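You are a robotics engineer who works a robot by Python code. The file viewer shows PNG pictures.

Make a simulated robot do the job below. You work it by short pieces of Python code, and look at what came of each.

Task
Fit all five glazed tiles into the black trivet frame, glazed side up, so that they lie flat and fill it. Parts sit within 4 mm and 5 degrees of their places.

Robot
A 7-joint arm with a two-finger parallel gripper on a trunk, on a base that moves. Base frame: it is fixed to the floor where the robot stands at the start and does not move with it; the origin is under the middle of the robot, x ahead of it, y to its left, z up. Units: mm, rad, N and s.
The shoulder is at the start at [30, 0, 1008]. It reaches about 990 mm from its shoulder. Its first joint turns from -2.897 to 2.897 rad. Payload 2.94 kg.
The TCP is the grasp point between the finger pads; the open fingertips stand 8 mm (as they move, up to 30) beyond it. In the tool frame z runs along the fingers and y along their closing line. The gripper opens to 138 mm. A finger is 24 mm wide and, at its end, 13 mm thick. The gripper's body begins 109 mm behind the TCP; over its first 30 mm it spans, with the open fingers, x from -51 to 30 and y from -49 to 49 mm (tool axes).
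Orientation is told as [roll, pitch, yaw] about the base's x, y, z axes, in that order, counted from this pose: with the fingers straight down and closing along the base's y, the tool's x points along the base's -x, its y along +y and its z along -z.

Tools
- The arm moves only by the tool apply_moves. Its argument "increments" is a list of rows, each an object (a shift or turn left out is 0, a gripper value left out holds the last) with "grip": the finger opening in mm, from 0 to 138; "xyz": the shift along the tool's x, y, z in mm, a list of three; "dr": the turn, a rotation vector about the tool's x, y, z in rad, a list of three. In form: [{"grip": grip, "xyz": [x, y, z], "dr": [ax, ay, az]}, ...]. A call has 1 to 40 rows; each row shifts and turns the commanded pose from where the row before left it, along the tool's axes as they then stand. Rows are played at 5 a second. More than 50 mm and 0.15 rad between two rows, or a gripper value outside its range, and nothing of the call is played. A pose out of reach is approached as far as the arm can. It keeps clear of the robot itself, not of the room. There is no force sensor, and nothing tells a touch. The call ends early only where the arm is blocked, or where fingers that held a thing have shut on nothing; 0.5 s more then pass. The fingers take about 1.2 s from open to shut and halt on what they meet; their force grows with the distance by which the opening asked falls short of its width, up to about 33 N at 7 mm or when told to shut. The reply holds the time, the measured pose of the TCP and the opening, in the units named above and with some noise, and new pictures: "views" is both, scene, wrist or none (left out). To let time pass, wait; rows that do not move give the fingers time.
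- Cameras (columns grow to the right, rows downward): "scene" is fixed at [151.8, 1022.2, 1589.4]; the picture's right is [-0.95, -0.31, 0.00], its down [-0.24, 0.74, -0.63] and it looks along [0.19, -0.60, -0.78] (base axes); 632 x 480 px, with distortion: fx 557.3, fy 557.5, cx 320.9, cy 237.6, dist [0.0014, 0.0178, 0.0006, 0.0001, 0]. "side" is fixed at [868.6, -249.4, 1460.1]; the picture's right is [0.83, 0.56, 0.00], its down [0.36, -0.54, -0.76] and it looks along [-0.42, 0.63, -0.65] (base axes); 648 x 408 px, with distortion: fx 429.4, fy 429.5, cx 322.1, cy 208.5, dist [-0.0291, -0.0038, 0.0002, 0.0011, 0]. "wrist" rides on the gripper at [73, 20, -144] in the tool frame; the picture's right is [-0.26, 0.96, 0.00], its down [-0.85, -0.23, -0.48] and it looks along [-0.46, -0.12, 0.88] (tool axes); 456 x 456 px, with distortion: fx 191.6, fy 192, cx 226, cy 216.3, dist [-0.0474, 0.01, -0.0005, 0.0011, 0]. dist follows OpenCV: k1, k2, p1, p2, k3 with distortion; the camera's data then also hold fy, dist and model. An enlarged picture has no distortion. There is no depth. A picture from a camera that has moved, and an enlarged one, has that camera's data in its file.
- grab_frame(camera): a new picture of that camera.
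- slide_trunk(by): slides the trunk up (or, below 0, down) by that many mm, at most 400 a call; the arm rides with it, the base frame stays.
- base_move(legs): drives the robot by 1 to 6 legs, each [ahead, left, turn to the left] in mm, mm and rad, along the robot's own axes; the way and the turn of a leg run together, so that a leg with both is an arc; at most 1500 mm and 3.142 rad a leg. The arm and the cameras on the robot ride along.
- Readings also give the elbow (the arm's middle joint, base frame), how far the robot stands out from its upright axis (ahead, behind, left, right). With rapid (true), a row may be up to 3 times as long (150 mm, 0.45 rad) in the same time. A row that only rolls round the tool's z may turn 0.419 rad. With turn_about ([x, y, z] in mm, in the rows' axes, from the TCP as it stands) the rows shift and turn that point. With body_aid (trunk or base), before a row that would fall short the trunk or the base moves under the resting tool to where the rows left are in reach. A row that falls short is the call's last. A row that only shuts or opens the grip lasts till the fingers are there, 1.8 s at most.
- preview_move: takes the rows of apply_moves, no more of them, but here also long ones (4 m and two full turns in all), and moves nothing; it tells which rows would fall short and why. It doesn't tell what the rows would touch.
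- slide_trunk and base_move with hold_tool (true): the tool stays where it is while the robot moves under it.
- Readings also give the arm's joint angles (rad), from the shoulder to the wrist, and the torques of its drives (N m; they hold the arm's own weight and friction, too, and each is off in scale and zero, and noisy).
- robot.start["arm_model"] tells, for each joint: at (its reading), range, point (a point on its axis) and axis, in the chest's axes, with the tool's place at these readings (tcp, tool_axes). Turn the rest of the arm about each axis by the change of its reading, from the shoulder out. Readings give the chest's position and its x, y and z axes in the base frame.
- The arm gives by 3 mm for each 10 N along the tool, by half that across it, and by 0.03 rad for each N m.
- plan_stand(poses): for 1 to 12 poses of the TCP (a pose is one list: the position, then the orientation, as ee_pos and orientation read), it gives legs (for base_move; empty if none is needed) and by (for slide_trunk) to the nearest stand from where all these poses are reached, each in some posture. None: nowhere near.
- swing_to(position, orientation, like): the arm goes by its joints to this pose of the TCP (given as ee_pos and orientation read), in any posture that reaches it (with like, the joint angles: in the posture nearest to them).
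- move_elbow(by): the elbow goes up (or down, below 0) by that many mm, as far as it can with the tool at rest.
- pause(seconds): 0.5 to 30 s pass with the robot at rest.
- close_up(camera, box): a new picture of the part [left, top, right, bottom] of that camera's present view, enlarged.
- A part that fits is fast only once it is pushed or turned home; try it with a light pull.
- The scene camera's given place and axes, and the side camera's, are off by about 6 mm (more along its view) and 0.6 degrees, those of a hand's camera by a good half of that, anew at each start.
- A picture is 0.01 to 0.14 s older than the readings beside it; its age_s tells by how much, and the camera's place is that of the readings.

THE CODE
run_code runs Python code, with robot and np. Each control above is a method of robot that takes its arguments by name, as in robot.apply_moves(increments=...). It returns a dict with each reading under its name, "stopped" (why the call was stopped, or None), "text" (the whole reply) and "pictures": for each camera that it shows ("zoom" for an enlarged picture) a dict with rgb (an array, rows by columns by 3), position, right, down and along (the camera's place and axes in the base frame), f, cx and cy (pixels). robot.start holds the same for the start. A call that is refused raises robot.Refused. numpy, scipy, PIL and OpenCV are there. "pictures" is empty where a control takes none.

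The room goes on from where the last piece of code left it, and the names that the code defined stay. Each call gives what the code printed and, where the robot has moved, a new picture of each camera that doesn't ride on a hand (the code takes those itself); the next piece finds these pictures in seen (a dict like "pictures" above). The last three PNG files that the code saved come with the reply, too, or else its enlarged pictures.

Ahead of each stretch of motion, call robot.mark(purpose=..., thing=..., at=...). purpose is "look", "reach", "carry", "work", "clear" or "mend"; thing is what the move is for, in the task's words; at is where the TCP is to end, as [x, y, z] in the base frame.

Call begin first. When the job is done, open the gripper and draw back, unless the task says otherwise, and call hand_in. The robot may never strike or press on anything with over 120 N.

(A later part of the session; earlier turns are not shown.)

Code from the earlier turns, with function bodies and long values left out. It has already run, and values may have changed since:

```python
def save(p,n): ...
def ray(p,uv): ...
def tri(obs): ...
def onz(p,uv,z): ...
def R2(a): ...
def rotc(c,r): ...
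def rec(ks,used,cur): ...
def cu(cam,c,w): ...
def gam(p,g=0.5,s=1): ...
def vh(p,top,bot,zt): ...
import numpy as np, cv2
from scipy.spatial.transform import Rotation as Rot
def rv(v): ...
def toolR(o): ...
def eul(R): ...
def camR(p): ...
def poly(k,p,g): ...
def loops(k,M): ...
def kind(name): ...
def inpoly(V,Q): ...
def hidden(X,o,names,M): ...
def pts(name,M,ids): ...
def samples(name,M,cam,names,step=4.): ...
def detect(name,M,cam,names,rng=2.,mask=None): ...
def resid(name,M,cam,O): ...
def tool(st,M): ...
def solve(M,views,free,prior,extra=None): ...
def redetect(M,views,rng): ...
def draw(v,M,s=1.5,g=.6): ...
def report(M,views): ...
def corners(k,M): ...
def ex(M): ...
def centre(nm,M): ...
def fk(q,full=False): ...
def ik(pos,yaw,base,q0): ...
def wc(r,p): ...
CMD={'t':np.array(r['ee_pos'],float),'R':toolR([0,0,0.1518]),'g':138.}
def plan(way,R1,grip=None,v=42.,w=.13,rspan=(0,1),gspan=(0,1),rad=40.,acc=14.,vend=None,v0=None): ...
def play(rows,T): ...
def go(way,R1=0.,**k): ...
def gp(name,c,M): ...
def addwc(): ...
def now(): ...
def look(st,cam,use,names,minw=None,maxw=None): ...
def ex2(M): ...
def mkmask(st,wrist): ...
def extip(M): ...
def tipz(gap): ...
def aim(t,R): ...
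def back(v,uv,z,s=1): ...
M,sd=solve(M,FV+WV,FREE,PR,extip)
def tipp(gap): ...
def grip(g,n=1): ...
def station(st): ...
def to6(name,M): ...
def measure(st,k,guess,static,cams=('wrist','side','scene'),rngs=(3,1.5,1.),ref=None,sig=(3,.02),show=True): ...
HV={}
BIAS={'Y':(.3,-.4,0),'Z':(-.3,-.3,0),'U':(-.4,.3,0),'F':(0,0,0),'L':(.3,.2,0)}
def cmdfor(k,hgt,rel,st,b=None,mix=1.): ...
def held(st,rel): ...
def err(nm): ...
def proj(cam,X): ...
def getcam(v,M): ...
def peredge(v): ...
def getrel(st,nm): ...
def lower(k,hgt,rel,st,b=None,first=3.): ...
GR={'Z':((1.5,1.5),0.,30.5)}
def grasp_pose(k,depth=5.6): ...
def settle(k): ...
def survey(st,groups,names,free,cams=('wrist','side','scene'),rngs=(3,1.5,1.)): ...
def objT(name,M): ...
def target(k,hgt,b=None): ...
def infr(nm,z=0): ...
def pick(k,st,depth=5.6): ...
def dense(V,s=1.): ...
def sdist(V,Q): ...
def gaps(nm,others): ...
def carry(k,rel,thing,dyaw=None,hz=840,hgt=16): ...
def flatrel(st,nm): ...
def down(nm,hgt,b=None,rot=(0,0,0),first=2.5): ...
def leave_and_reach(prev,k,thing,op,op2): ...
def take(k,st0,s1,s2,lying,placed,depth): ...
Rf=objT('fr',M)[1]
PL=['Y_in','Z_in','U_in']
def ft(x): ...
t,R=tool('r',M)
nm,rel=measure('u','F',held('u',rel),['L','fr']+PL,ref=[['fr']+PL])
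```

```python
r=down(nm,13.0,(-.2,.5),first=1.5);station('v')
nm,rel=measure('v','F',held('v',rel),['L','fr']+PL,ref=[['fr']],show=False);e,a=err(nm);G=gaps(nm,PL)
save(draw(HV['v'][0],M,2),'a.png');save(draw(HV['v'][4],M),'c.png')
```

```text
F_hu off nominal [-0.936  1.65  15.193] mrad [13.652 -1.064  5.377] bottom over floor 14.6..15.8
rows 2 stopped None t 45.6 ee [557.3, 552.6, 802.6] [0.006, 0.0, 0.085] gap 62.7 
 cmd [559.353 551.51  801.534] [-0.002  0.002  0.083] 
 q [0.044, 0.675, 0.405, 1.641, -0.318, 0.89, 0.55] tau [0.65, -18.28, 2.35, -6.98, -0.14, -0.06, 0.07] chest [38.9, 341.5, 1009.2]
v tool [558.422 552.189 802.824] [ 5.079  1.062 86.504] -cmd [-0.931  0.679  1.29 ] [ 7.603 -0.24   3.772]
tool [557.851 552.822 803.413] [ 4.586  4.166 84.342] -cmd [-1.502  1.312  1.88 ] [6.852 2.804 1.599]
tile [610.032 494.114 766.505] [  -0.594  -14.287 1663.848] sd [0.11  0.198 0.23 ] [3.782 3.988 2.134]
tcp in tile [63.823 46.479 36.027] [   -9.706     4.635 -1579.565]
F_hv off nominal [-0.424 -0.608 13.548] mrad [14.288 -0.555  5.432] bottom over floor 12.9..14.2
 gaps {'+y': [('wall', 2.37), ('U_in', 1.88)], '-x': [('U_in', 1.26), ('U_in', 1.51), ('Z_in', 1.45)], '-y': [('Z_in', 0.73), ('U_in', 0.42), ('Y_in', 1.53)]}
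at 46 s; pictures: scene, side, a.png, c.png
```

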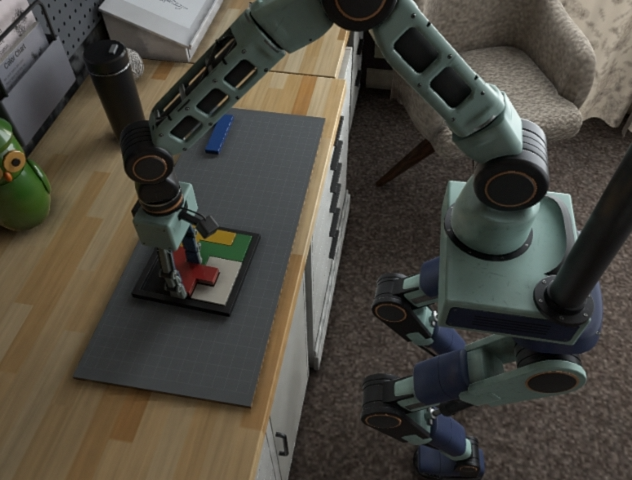

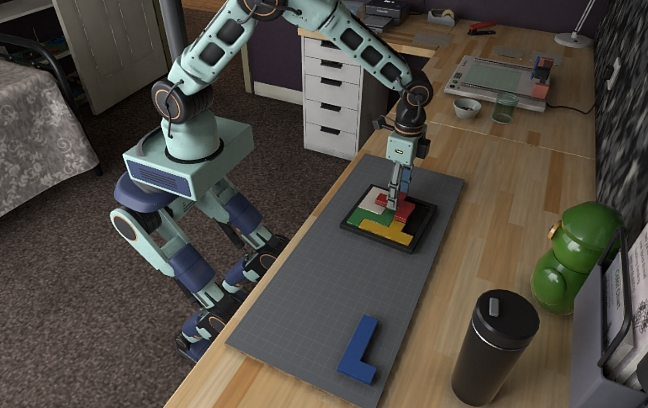

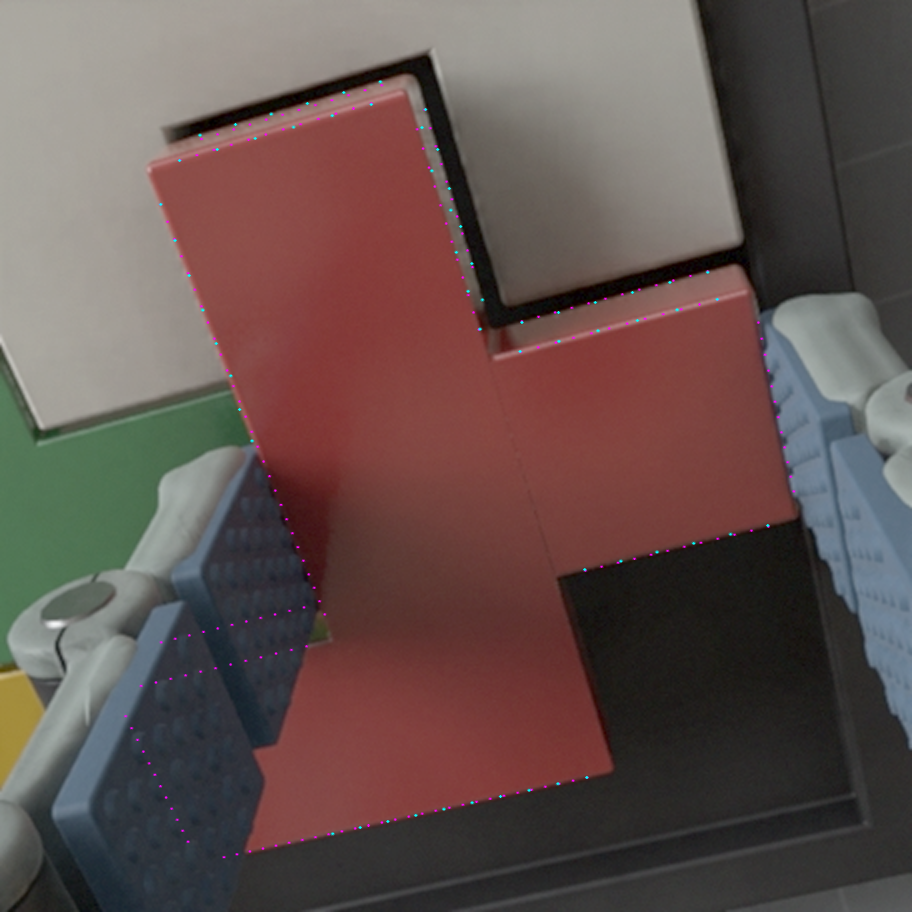

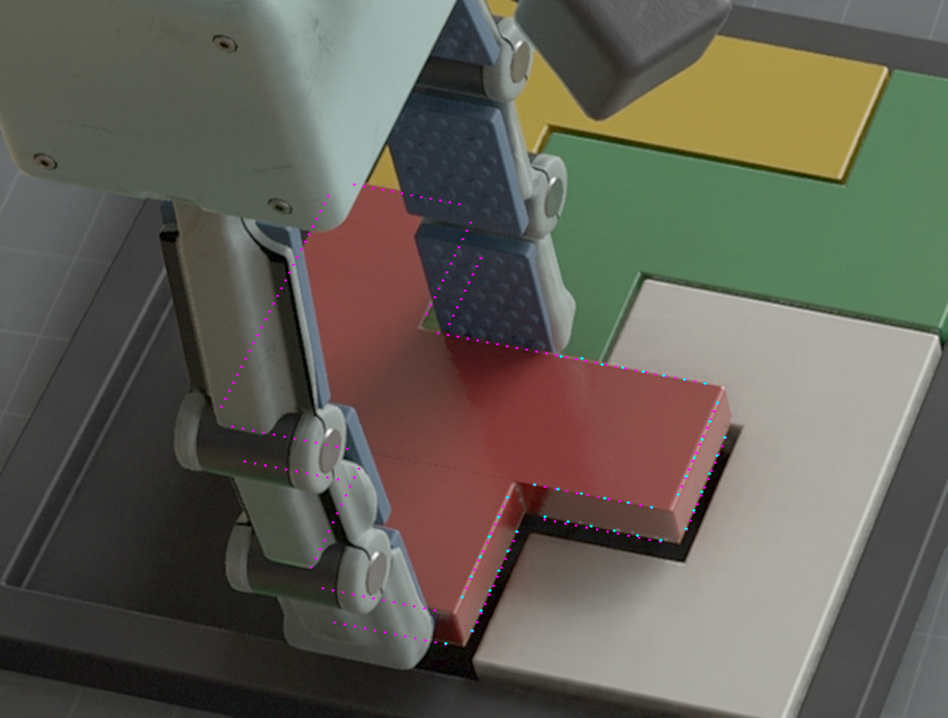

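```python
r=down(nm,5.4,(-.45,-.1),first=1.);station('w')
nm,rel=measure('w','F',held('w',rel),['L','fr']+PL,ref=[['fr']],show=False);e,a=err(nm);G=gaps(nm,PL)
save(draw(HV['w'][0],M,2),'a.png');save(draw(HV['w'][2],M),'c.png')
```

```text
F_hv off nominal [-0.424 -0.608 13.548] mrad [14.288 -0.555  5.432] bottom over floor 12.9..14.2
rows 4 stopped None t 46.7 ee [558.4, 553.3, 794.6] [0.004, 0.0, 0.085] gap 62.7 
 cmd [559.282 552.014 793.386] [-0.002  0.002  0.083] 
 q [0.038, 0.689, 0.398, 1.642, -0.323, 0.874, 0.553] tau [0.59, -18.24, 2.45, -7.15, -0.07, -0.04, 0.09] chest [38.9, 341.5, 1009.2]
w tool [560.101 551.88  793.841] [ 3.969  1.122 84.501] -cmd [ 0.819 -0.134  0.455] [ 6.491 -0.28   1.77 ]
tool [558.258 552.957 795.135] [ 4.271  4.322 83.69 ] -cmd [-1.024  0.942  1.749] [6.525 2.932 0.948]
tile [610.379 494.185 758.213] [  -0.303  -14.462 1663.128] sd [0.114 0.202 0.235] [3.814 4.074 2.172]
tcp in tile [63.854 46.469 36.016] [  -10.194     4.5   -1579.5  ]
F_hw off nominal [-0.037 -0.539  5.275] mrad [14.463 -0.269  4.715] bottom over floor 4.6..6.0
 gaps {'+y': [('wall', 2.31), ('U_in', 1.79)], '-x': [('U_in', 1.68), ('U_in', 1.9), ('Z_in', 1.82)], '-y': [('Z_in', 0.82), ('U_in', 0.53), ('Y_in', 1.59)]}
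at 47 s; pictures: scene, side, a.png, c.png
```

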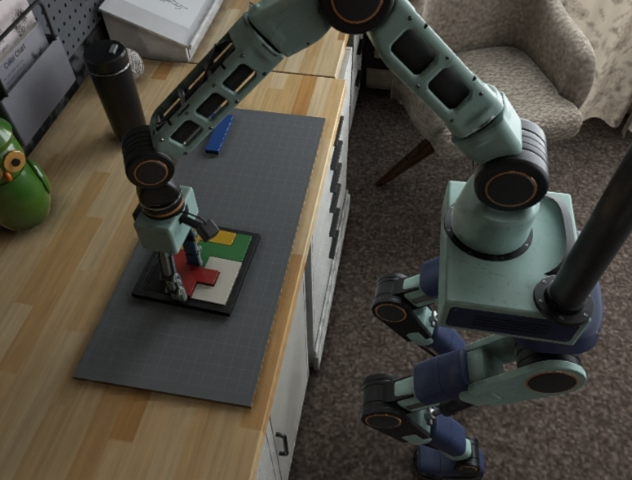

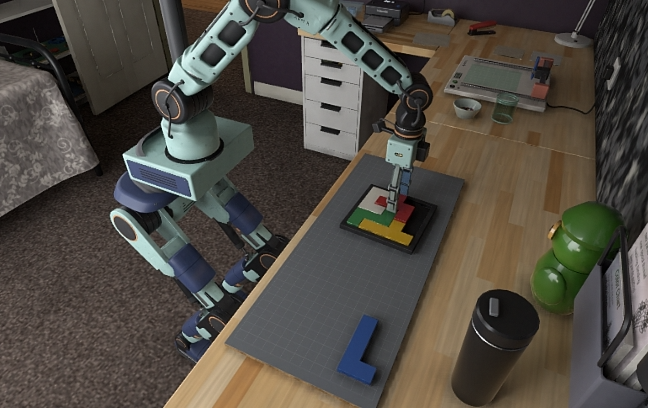

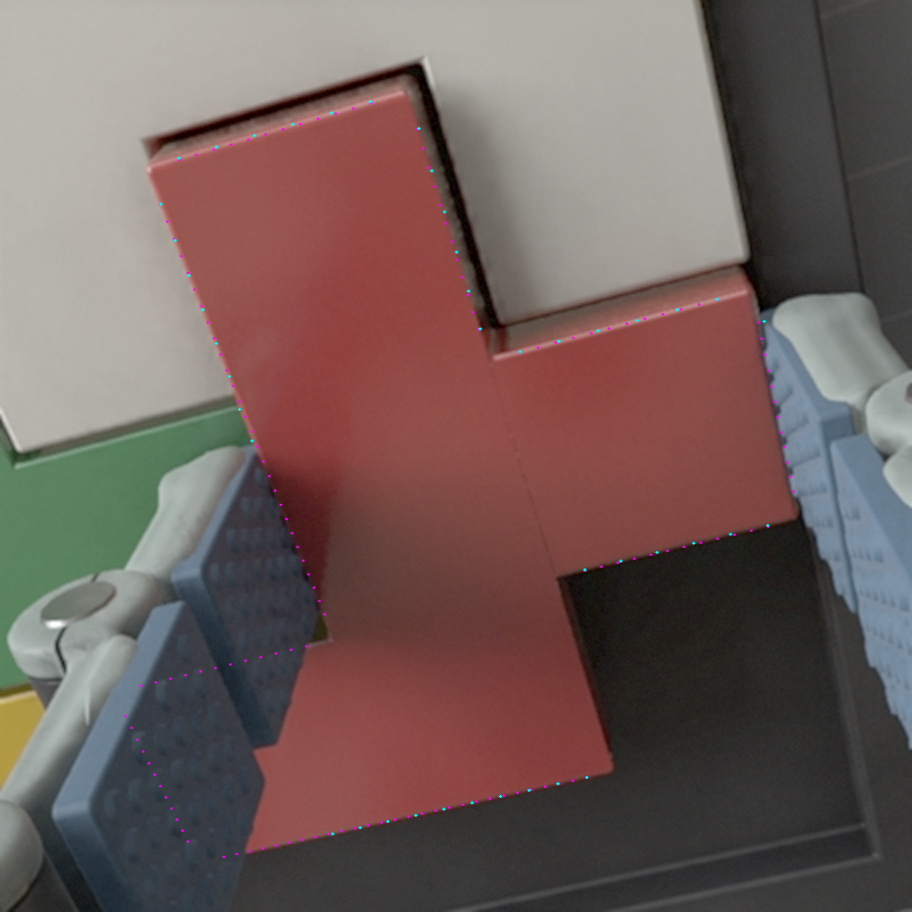

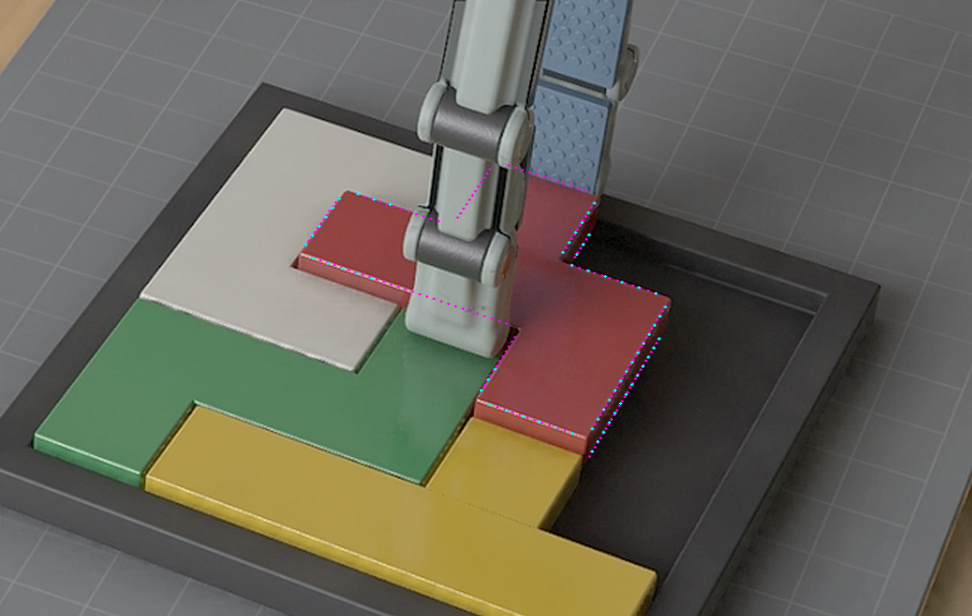

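```python
OFF=np.array([-.3,.5,.5])
r=leave_and_reach('red tile','L','blue tile',73,44);station('x');settle('F');PL=['Y_in','Z_in','U_in','F_in']
V=survey('x',[['L'],['fr']+PL],['L','fr']+PL,['L','F_in'])
for n in PL:err(n)
save(draw(V[0],M,2),'a.png');save(draw(V[3],M),'b.png');save(draw(V[5],M),'c.png')
```

```text
rows 1 stopped None t 47.6 ee [558.5, 553.4, 794.6] [0.0, -0.001, 0.086] gap 73.3 
 cmd [559.282 552.014 793.386] [-0.002  0.002  0.083] 
 q [0.035, 0.689, 0.396, 1.642, -0.326, 0.876, 0.557] tau [0.76, -17.56, 2.47, -6.85, -0.05, 0.05, 0.07] chest [38.5, 341.3, 1008.7]
every row is in reach
rows 18 stopped None t 51.6 ee [679.8, 144.7, 805.6] [0.004, 0.002, -1.418] gap 44.4 
 cmd [681.373 143.86  802.614] [ 0.     0.    -1.423] 
 q [0.489, 0.941, 0.035, 1.063, -0.028, 1.136, 1.115] tau [0.9, -22.0, 0.22, -7.61, -0.09, -0.08, -0.01] chest [38.4, 341.3, 1008.3]
x tool [680.388 143.921 804.737] [    2.191     1.649 -1418.193] -cmd [-0.986  0.061  2.123] [ 1.958 -1.92   4.996]
wrist x L 0: n65 -0.04~0.20
side x L 0: n29 0.39~0.39 | 1: n19 0.05~0.05 | 2: n17 0.75~0.75
side x fr 0: n44 -0.06~0.07 | 1: n46 -0.03~0.03 | 2: n38 -0.27~0.55
scene x L 0: n29 0.10~0.10 | 1: n26 0.00~0.07 | 2: n26 0.20~0.20
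scene x fr 0: n128 0.04~0.15 | 1: n122 0.00~0.07 | 2: n119 -0.22~0.22
scene x Y_in 0: n42 -0.10~0.13 | 1: n38 -0.13~0.13 | 2: n5 0.35~0.35
scene x Z_in 0: n12 -0.63~0.63 | 1: n40 -0.20~0.31
scene x U_in 0: n39 0.01~0.17 | 1: n42 0.11~0.11
scene x F_in 0: n34 0.01~0.07 | 1: n36 0.05~0.11 | 2: n4 0.37~0.37
L [673.214  88.474   0.145] moved [-0.067  0.043 -0.003] sd [0.151 0.105 0.002]
F_in [610.204 493.826   1.662] moved [-0.175 -0.358 -0.001] sd [0.142 0.18  0.003]
tool [681.28  144.775 804.444] [    2.702     2.039 -1415.883] -cmd [-0.094  0.915  1.829] [ 2.423 -2.364  7.306]
Y_in off nominal [-0.112 -0.81   0.   ] mrad [ 0.    0.   -5.02] bottom over floor 0.0..0.0
Z_in off nominal [-0.552 -0.189  0.   ] mrad [ 0.     0.    -0.627] bottom over floor 0.0..0.0
U_in off nominal [-0.776 -0.037  0.   ] mrad [ 0.     0.    -2.361] bottom over floor 0.0..0.0
F_in off nominal [-0.212 -0.849  0.   ] mrad [0.    0.    4.069] bottom over floor 0.0..0.0
at 52 s; pictures: scene, side, a.png, b.png, c.png
```

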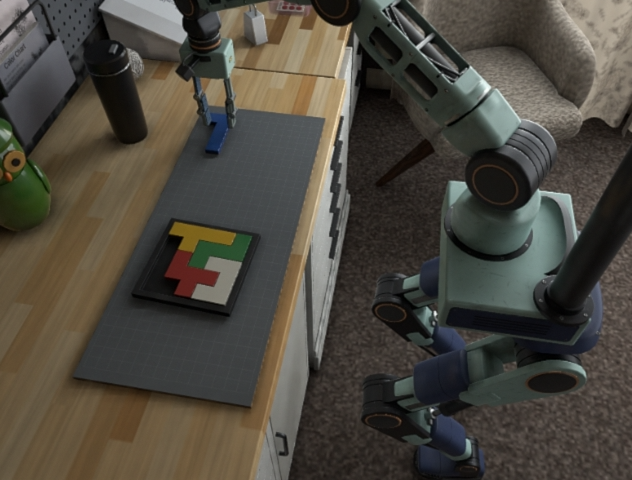

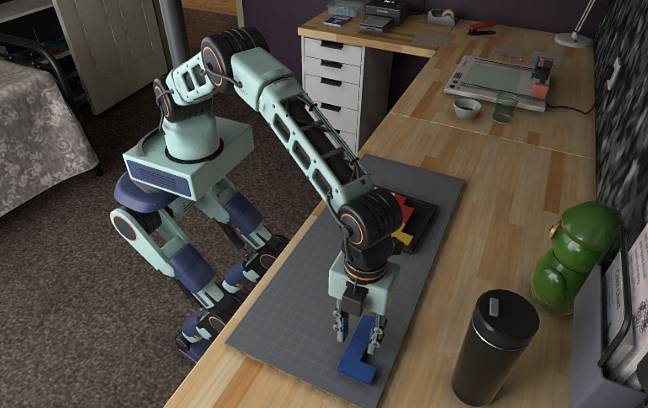

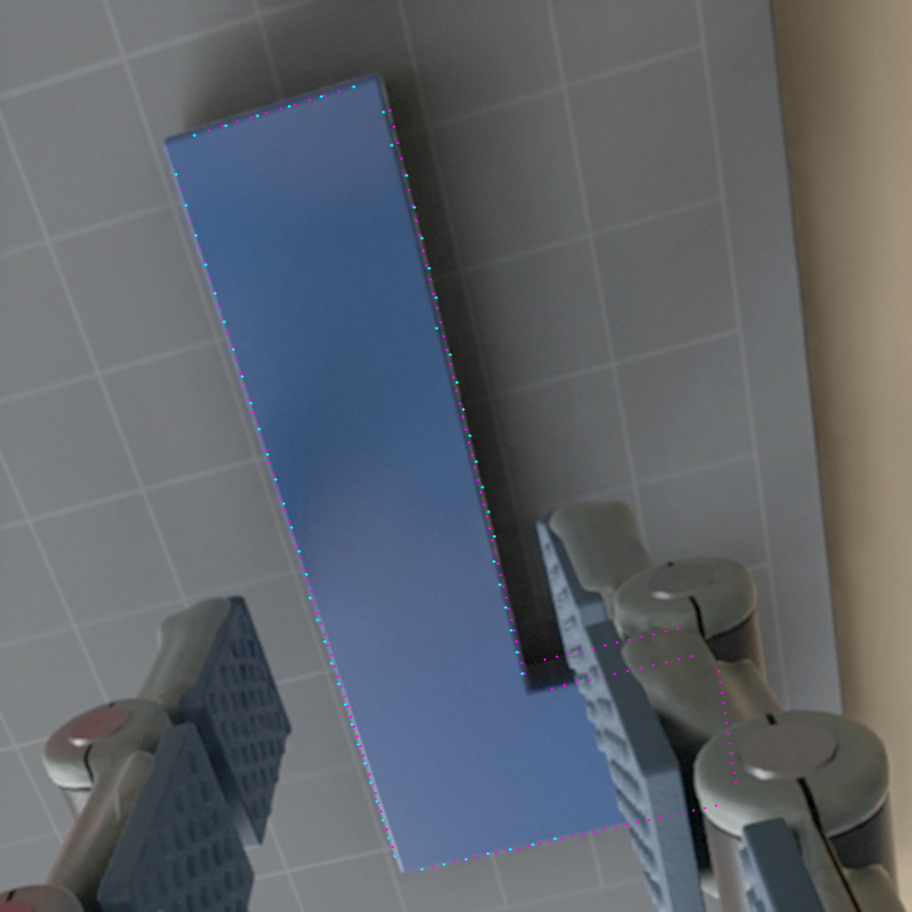

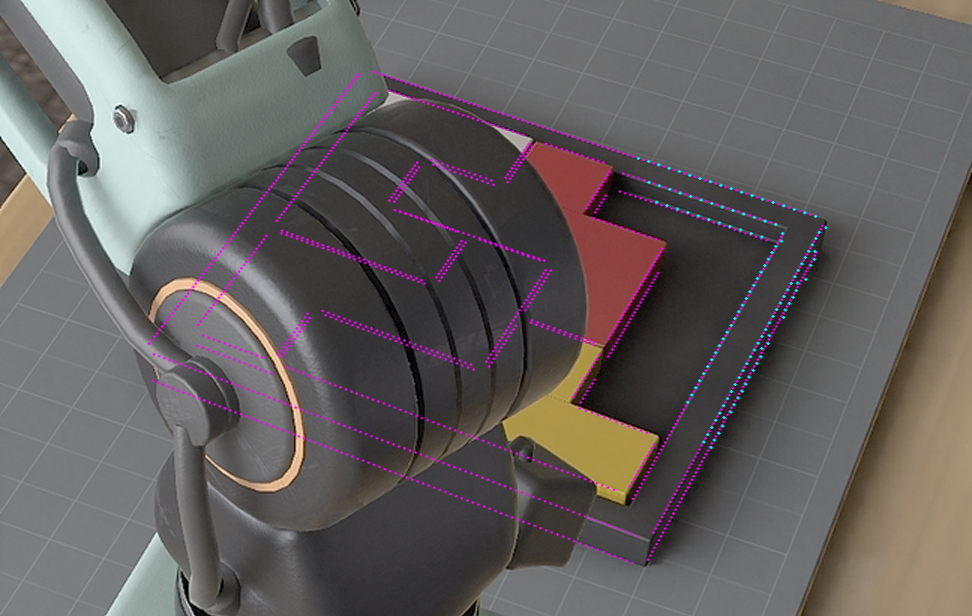

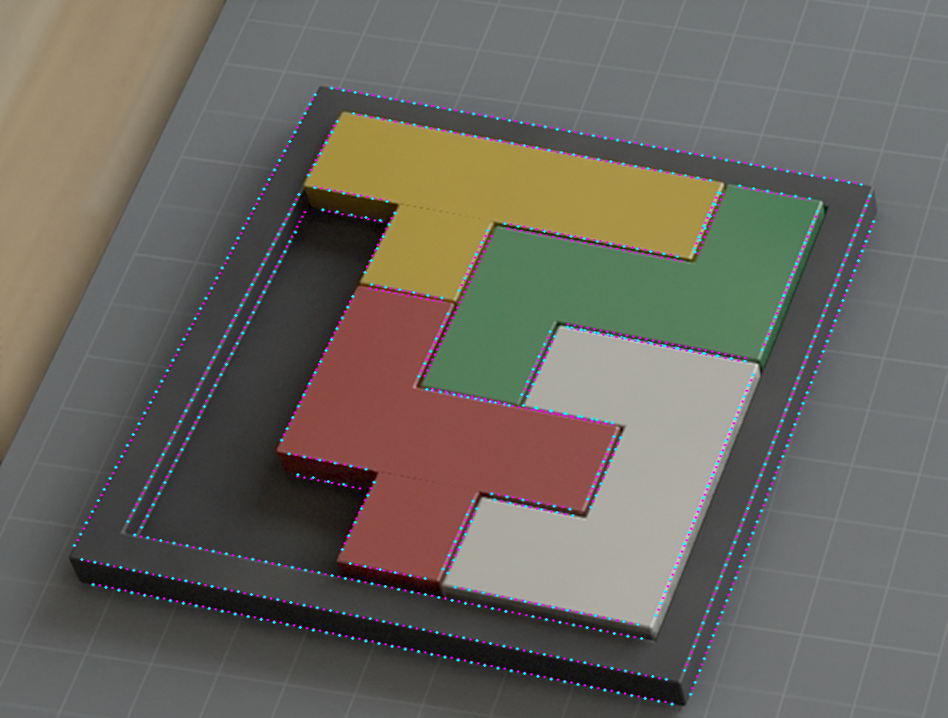

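```python
nm,rel=take('L','x','y','z',[],PL,5.3)
```

```text
rows 4 stopped None t 52.7 ee [679.8, 144.7, 784.8] [0.004, 0.0, -1.429] gap 44.4 
 cmd [681.248 143.467 783.585] [-0.002 -0.001 -1.431] 
 q [0.485, 0.967, 0.03, 1.075, -0.026, 1.098, 1.122] tau [0.68, -22.43, -0.07, -7.9, -0.06, -0.05, 0.06] chest [38.5, 341.3, 1008.3]
y tool [681.624 143.778 784.589] [    3.458     1.972 -1428.067] -cmd [0.376 0.31  1.004] [ 4.134 -4.803  2.876]
wrist y L 0: n65 -0.02~0.19 | 1: n1 0.12~0.12 | 2: n1 0.20~0.20
side y L 0: n24 0.12~0.26 | 1: n19 0.03~0.05 | 2: n17 0.72~0.72
tool [681.726 144.468 784.429] [    3.621     2.373 -1425.1  ] -cmd [0.477 1.    0.844] [ 4.561 -4.901  5.842]
rows 1 stopped None t 53.5 ee [679.4, 144.7, 784.9] [0.004, 0.0, -1.429] gap 31.0 
 cmd [681.248 143.467 783.585] [-0.002 -0.001 -1.431] 
 q [0.487, 0.965, 0.03, 1.075, -0.026, 1.098, 1.122] tau [0.58, -22.41, 0.22, -8.3, -0.03, 0.02, 0.07] chest [38.5, 341.3, 1008.3]
z tool [681.271 143.784 784.689] [    3.067     2.077 -1428.002] -cmd [0.023 0.316 1.104] [ 4.182 -4.401  2.94 ]
wrist z L_hz 0: n46 -0.03~0.14
side z L_hz 0: n15 0.07~0.07 | 1: n15 0.06~0.06 | 2: n14 0.77~0.77
side z fr 0: n60 -0.06~0.06 | 1: n53 -0.04~0.04 | 2: n47 -0.32~0.55
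scene z L_hz 0: n17 0.03~0.04 | 1: n20 -0.00~0.08 | 2: n19 0.20~0.20
scene z fr 0: n127 0.03~0.15 | 1: n122 0.03~0.08 | 2: n119 -0.22~0.22
tool [681.115 144.395 784.433] [    3.144     2.251 -1426.367] -cmd [-0.133  0.928  0.848] [ 4.369 -4.449  4.576]
tile [673.513  88.516 748.425] [  1.159   2.955 145.496] sd [0.178 0.145 0.339] [3.287 7.727 2.167]
tcp in tile [15.517 54.228 35.99 ] [    6.101     1.096 -1571.857]
at 54 s; pictures: scene, side, a.png, b.png
```

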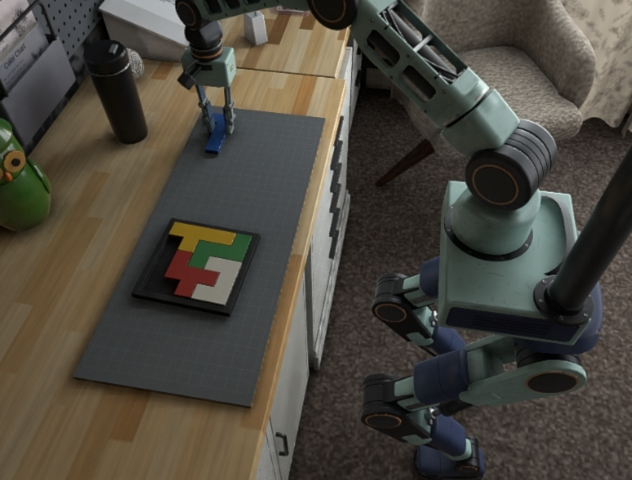

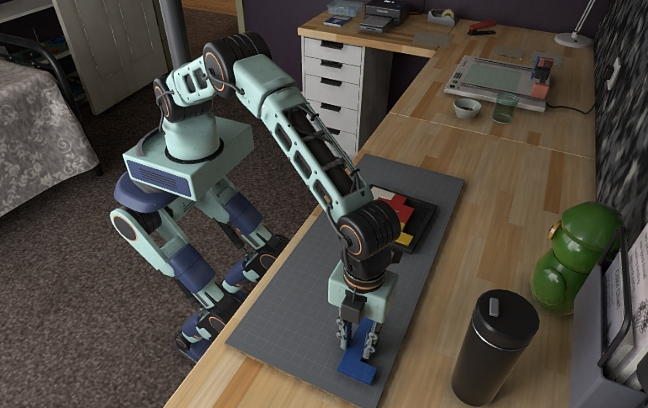

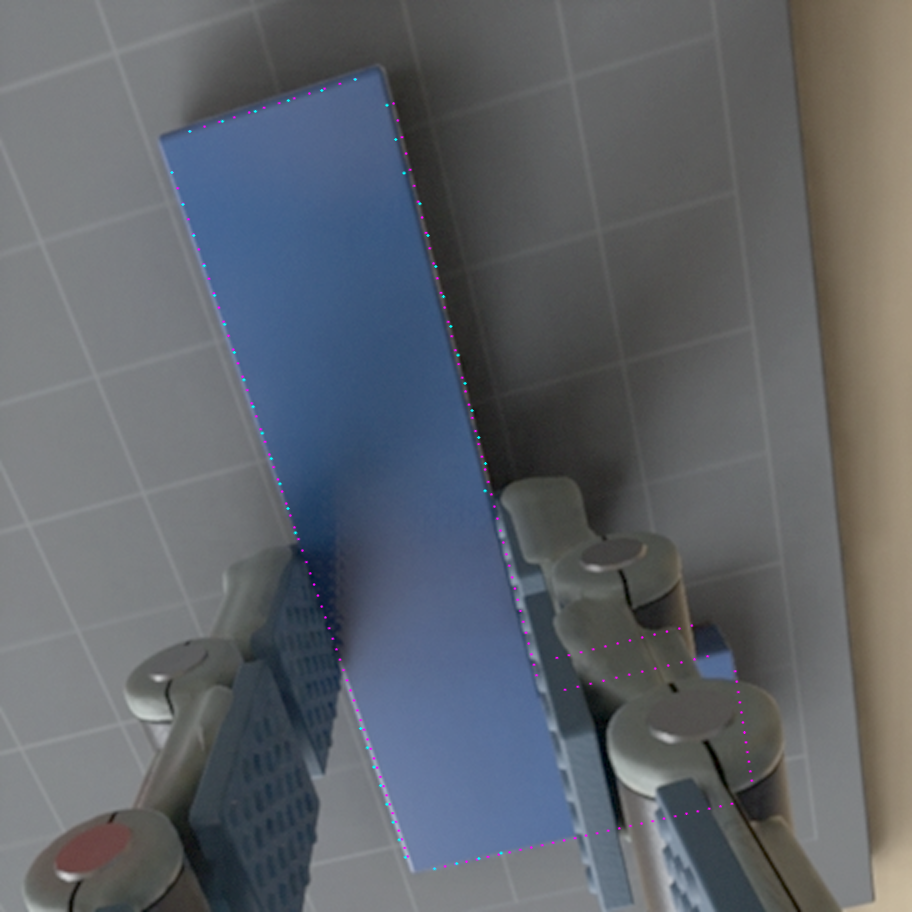

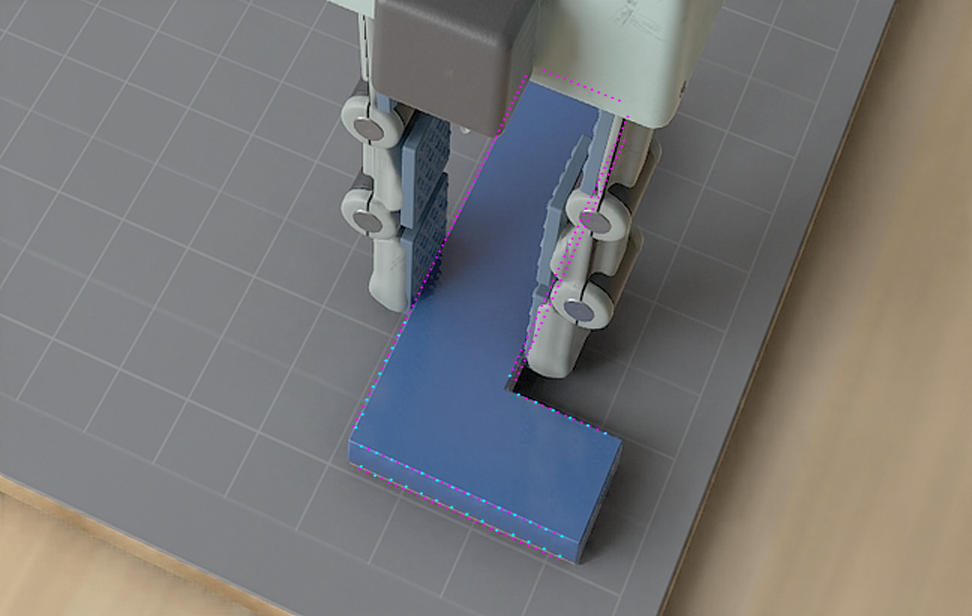

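```python
BIAS['L']=(.3,.5,0);rel=flatrel('z',nm);OFF=np.array([-.8,1.9,1.1]);OFFR=np.array([.005,0,0])
to,Ro=target('L',15.);R=Ro@rel[1].T;t=to-R@rel[0]-OFF;R=rv(-OFFR)@R
print(Rot.from_matrix(R@CMD['R'].T).as_rotvec())
rows,T=plan([np.r_[CMD['t'][:2],835],np.r_[t[:2],835],t],R,v=38,w=.146,acc=16,vend=8,rad=24,rspan=(.03,.95))
pv=robot.preview_move(increments=rows)['text'];print(pv);assert 'every row' in pv
robot.mark(purpose='carry',thing='blue tile',at=(t-[0,0,8]).tolist())
r=play(rows,T);station('A')
nm,rel=measure('A','L',held('A',rel),['fr']+PL,ref=[['fr']]);err(nm);gaps(nm,PL)
save(draw(HV['A'][0],M,2),'a.png');save(draw(HV['A'][2],M),'b.png');save(draw(HV['A'][4],M),'c.png')
```

```text
[0.007 0.014 3.088]
every row is in reach
rows 25 stopped None t 58.8 ee [622.4, 536.8, 805.1] [-0.003, 0.005, 1.655] gap 31.0 
 cmd [623.81  535.798 803.527] [0.004 0.007 1.657] 
 q [0.23, 0.883, 0.688, 1.386, -0.595, 1.082, -0.948] tau [0.25, -20.19, 4.98, -7.31, 0.0, -0.01, 0.08] chest [38.7, 341.3, 1008.8]
A tool [623.456 535.638 804.02 ] [  -1.204    6.966 1656.371] -cmd [-0.355 -0.16   0.493] [ 0.676 -4.74  -0.941]
wrist A L_hA 0: n45 -0.11~0.12
wrist A fr 0: n128 0.00~0.05
side A L_hA 0: n17 -0.01~0.03 | 1: n19 -0.01~0.03 | 2: n19 0.12~0.12
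side A fr 0: n100 0.03~0.05 | 1: n73 -0.13~0.13 | 2: n82 0.04~0.09
scene A L_hA 0: n19 0.02~0.02 | 1: n28 -0.02~0.04 | 2: n26 0.16~0.16
scene A fr 0: n88 0.14~0.14 | 1: n91 0.05~0.06 | 2: n91 -0.19~0.19
tool [623.45  536.633 804.876] [   1.258    9.029 1657.609] -cmd [-0.36   0.835  1.35 ] [-1.589 -2.466  0.282]
tile [634.675 591.749 768.587] [    3.066     6.464 -3052.777] sd [0.136 0.114 0.221] [8.62  3.195 1.491]
tcp in tile [15.834 54.014 36.227] [    7.728     5.975 -1572.74 ]
L_hA off nominal [ 1.124 -0.904 14.993] mrad [-3.062 -6.466  1.191] bottom over floor 14.6..15.4
 gaps {'-y': [('F_in', 1.01), ('Y_in', 1.32)], '-x': [('Y_in', 2.34), ('F_in', 2.45), ('F_in', 2.63)], '+x': [('wall', 0.58)], '+y': [('wall', 2.67)]}
at 59 s; pictures: scene, side, a.png, b.png, c.png
```

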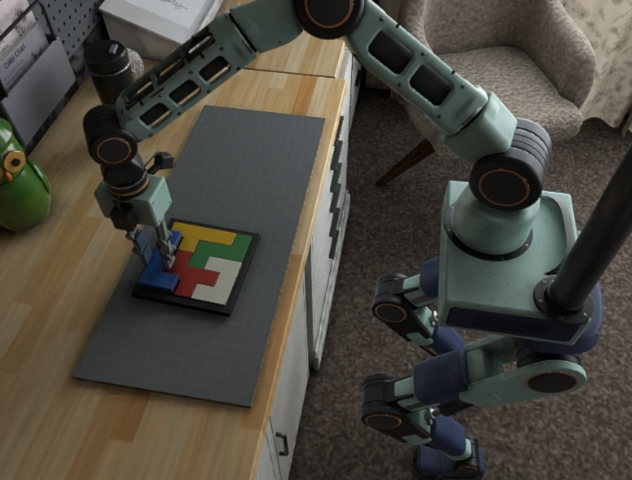

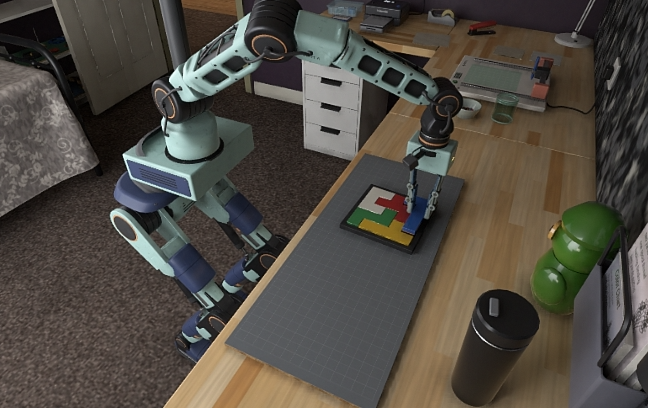

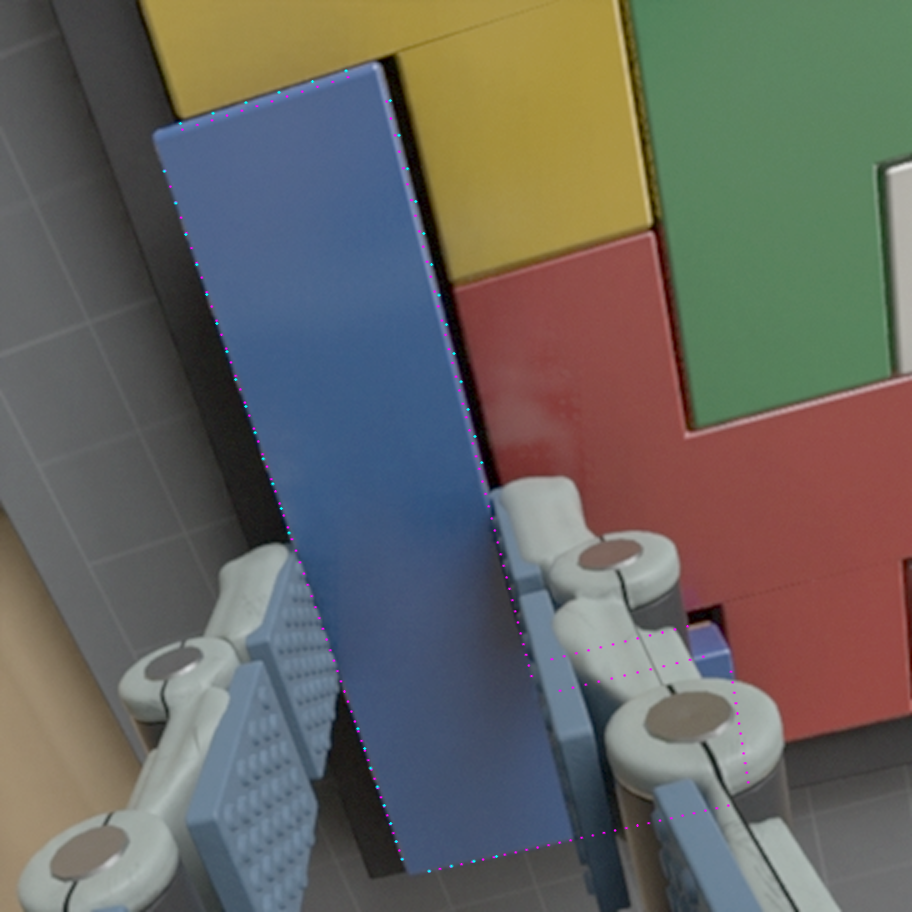

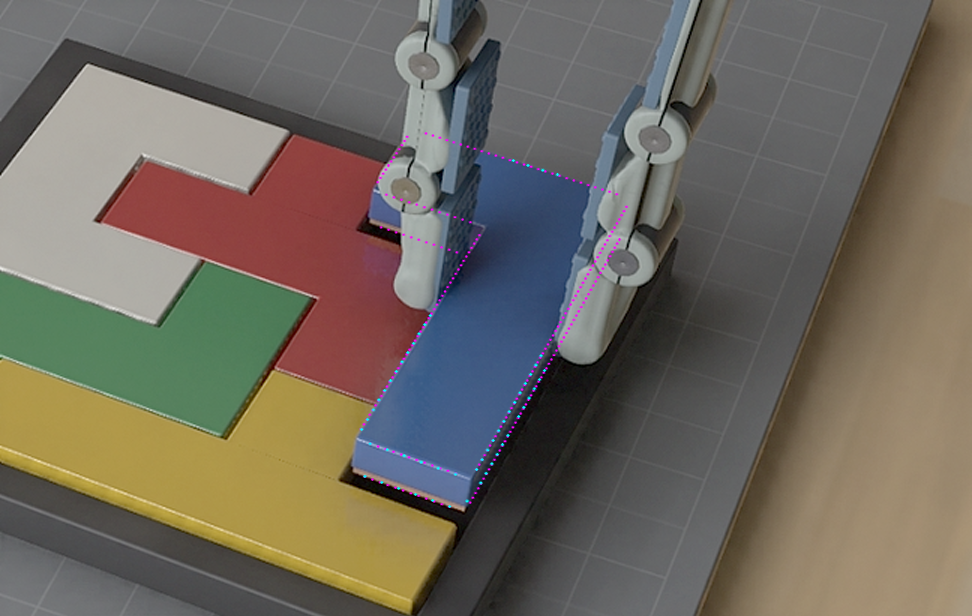

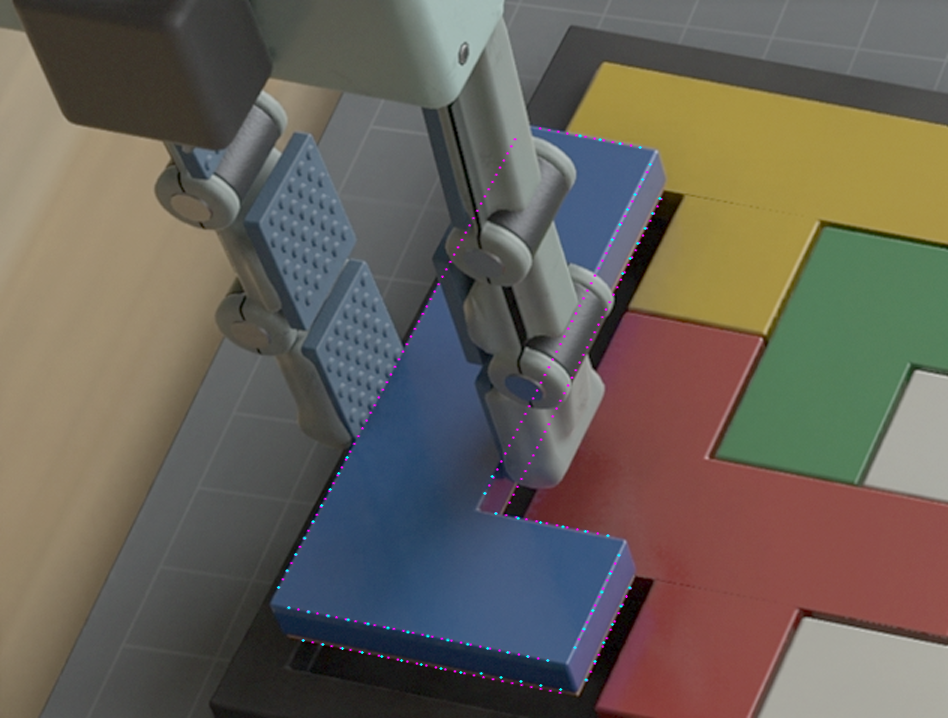

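```python
r=down(nm,6.4,(.1,.1),first=2.);station('B')
nm,rel=measure('B','L',held('B',rel),['fr']+PL,ref=[['fr']],show=False);e,a=err(nm);G=gaps(nm,PL)
save(draw(HV['B'][0],M,2),'a.png');save(draw(HV['B'][2],M),'c.png')
```

```text
L_hA off nominal [ 1.124 -0.904 14.993] mrad [-3.062 -6.466  1.191] bottom over floor 14.6..15.4
rows 4 stopped None t 59.8 ee [621.6, 538.9, 798.0] [-0.002, 0.004, 1.654] gap 31.0 
 cmd [622.702 536.709 794.934] [0.004 0.007 1.657] 
 q [0.225, 0.892, 0.681, 1.393, -0.6, 1.068, -0.939] tau [0.67, -19.82, 4.82, -6.85, -0.14, -0.05, 0.09] chest [38.6, 341.3, 1008.8]
B tool [622.42  538.46  796.856] [  -2.274    6.752 1654.822] -cmd [-0.282  1.752  1.923] [ 0.977 -5.789 -2.483]
tool [622.499 538.525 797.528] [   0.255    8.881 1656.433] -cmd [-0.203  1.816  2.595] [-1.357 -3.451 -0.886]
tile [633.831 593.717 761.33 ] [    2.13      7.148 -3053.609] sd [0.136 0.112 0.221] [8.734 3.223 1.499]
tcp in tile [15.879 54.061 36.198] [    7.408     6.768 -1573.08 ]
L_hB off nominal [0.412 1.15  7.67 ] mrad [-2.129 -7.148  0.361] bottom over floor 7.3..8.0
 gaps {'-y': [('F_in', 3.08), ('Y_in', 3.37)], '-x': [('Y_in', 1.58), ('F_in', 1.71), ('F_in', 1.95)], '+x': [('wall', 1.35)], '+y': [('wall', 0.63)]}
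at 60 s; pictures: scene, side, a.png, c.png
```

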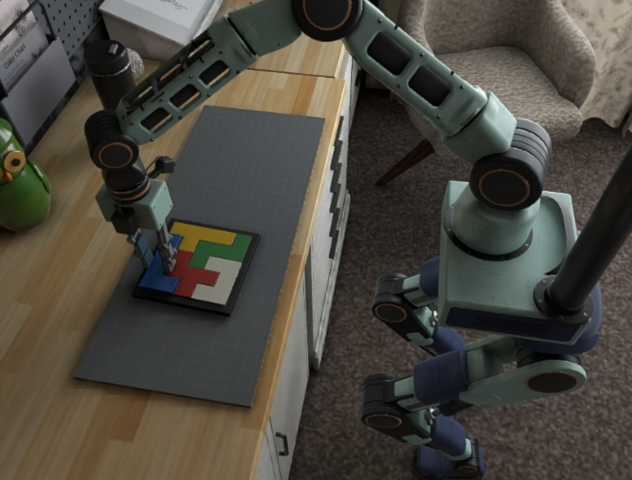

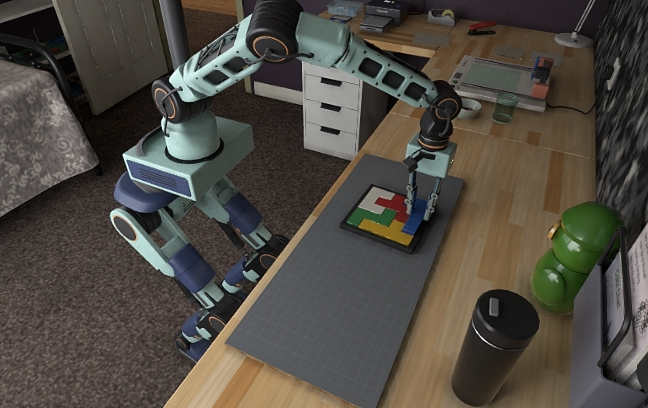

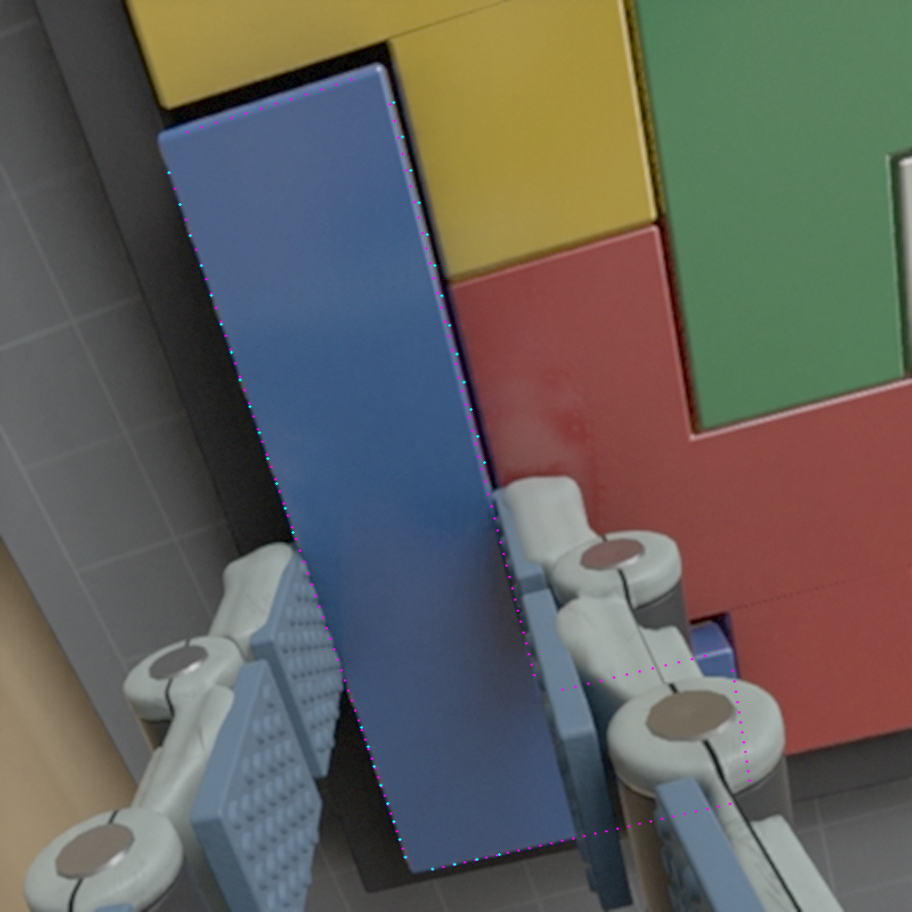

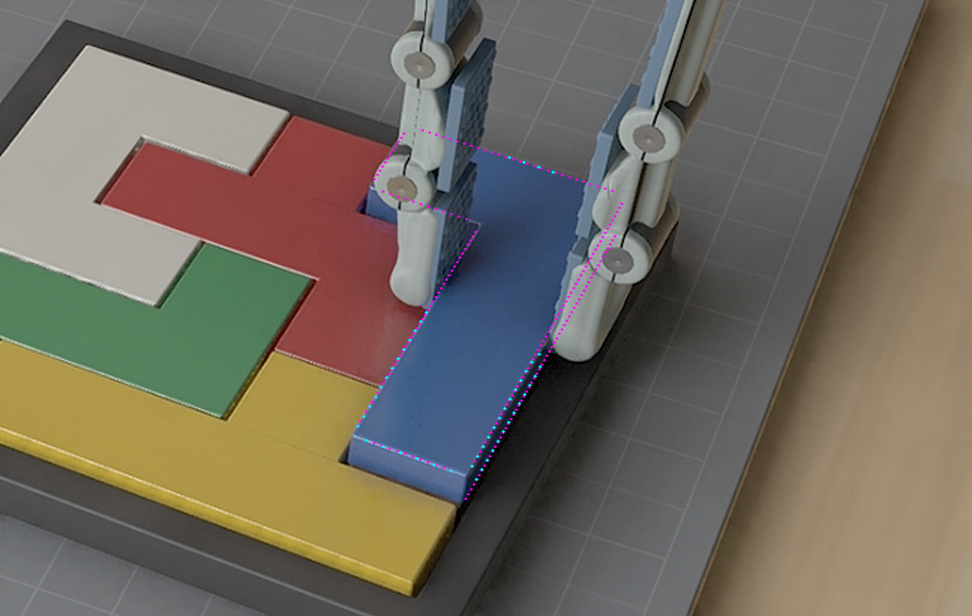

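```python
r=go([CMD['t']+Rf@[-.15,-.7,-.3],CMD['t']+Rf@[-.15,-.7,-1.2]],v=1,acc=1,rad=.2);station('C')
nm,rel=measure('C','L',held('C',rel),['fr']+PL,ref=[['fr']],show=False);e,a=err(nm);G=gaps(nm,PL)
save(draw(HV['C'][4],M),'a.png')
```

```text
rows 2 stopped None t 60.4 ee [621.3, 538.1, 796.5] [-0.002, 0.004, 1.654] gap 31.0 
 cmd [622.614 535.998 793.734] [0.004 0.007 1.657] 
 q [0.227, 0.892, 0.679, 1.396, -0.6, 1.063, -0.939] tau [1.73, -20.25, 4.74, -6.66, -0.08, 0.06, 0.0] chest [38.6, 341.4, 1008.8]
C tool [622.67  537.907 795.436] [   0.774    7.587 1655.13 ] -cmd [0.056 1.909 1.702] [-0.115 -2.823 -2.195]
tool [622.066 537.801 795.328] [   1.689    9.794 1657.469] -cmd [-0.548  1.803  1.594] [-2.389 -2.102  0.139]
tile [633.245 592.887 759.045] [    3.479     9.634 -3052.707] sd [0.138 0.113 0.226] [8.861 3.274 1.515]
tcp in tile [15.675 54.003 36.249] [   11.331     6.336 -1572.915]
L_hC off nominal [-0.196  0.354  5.402] mrad [-3.473 -9.636  1.254] bottom over floor 4.8..5.9
 gaps {'-y': [('F_in', 2.27), ('Y_in', 2.57)], '-x': [('Y_in', 1.02), ('F_in', 1.13), ('F_in', 1.32)], '+x': [('wall', 1.9)], '+y': [('wall', 1.41)]}
at 60 s; pictures: scene, side, a.png
```

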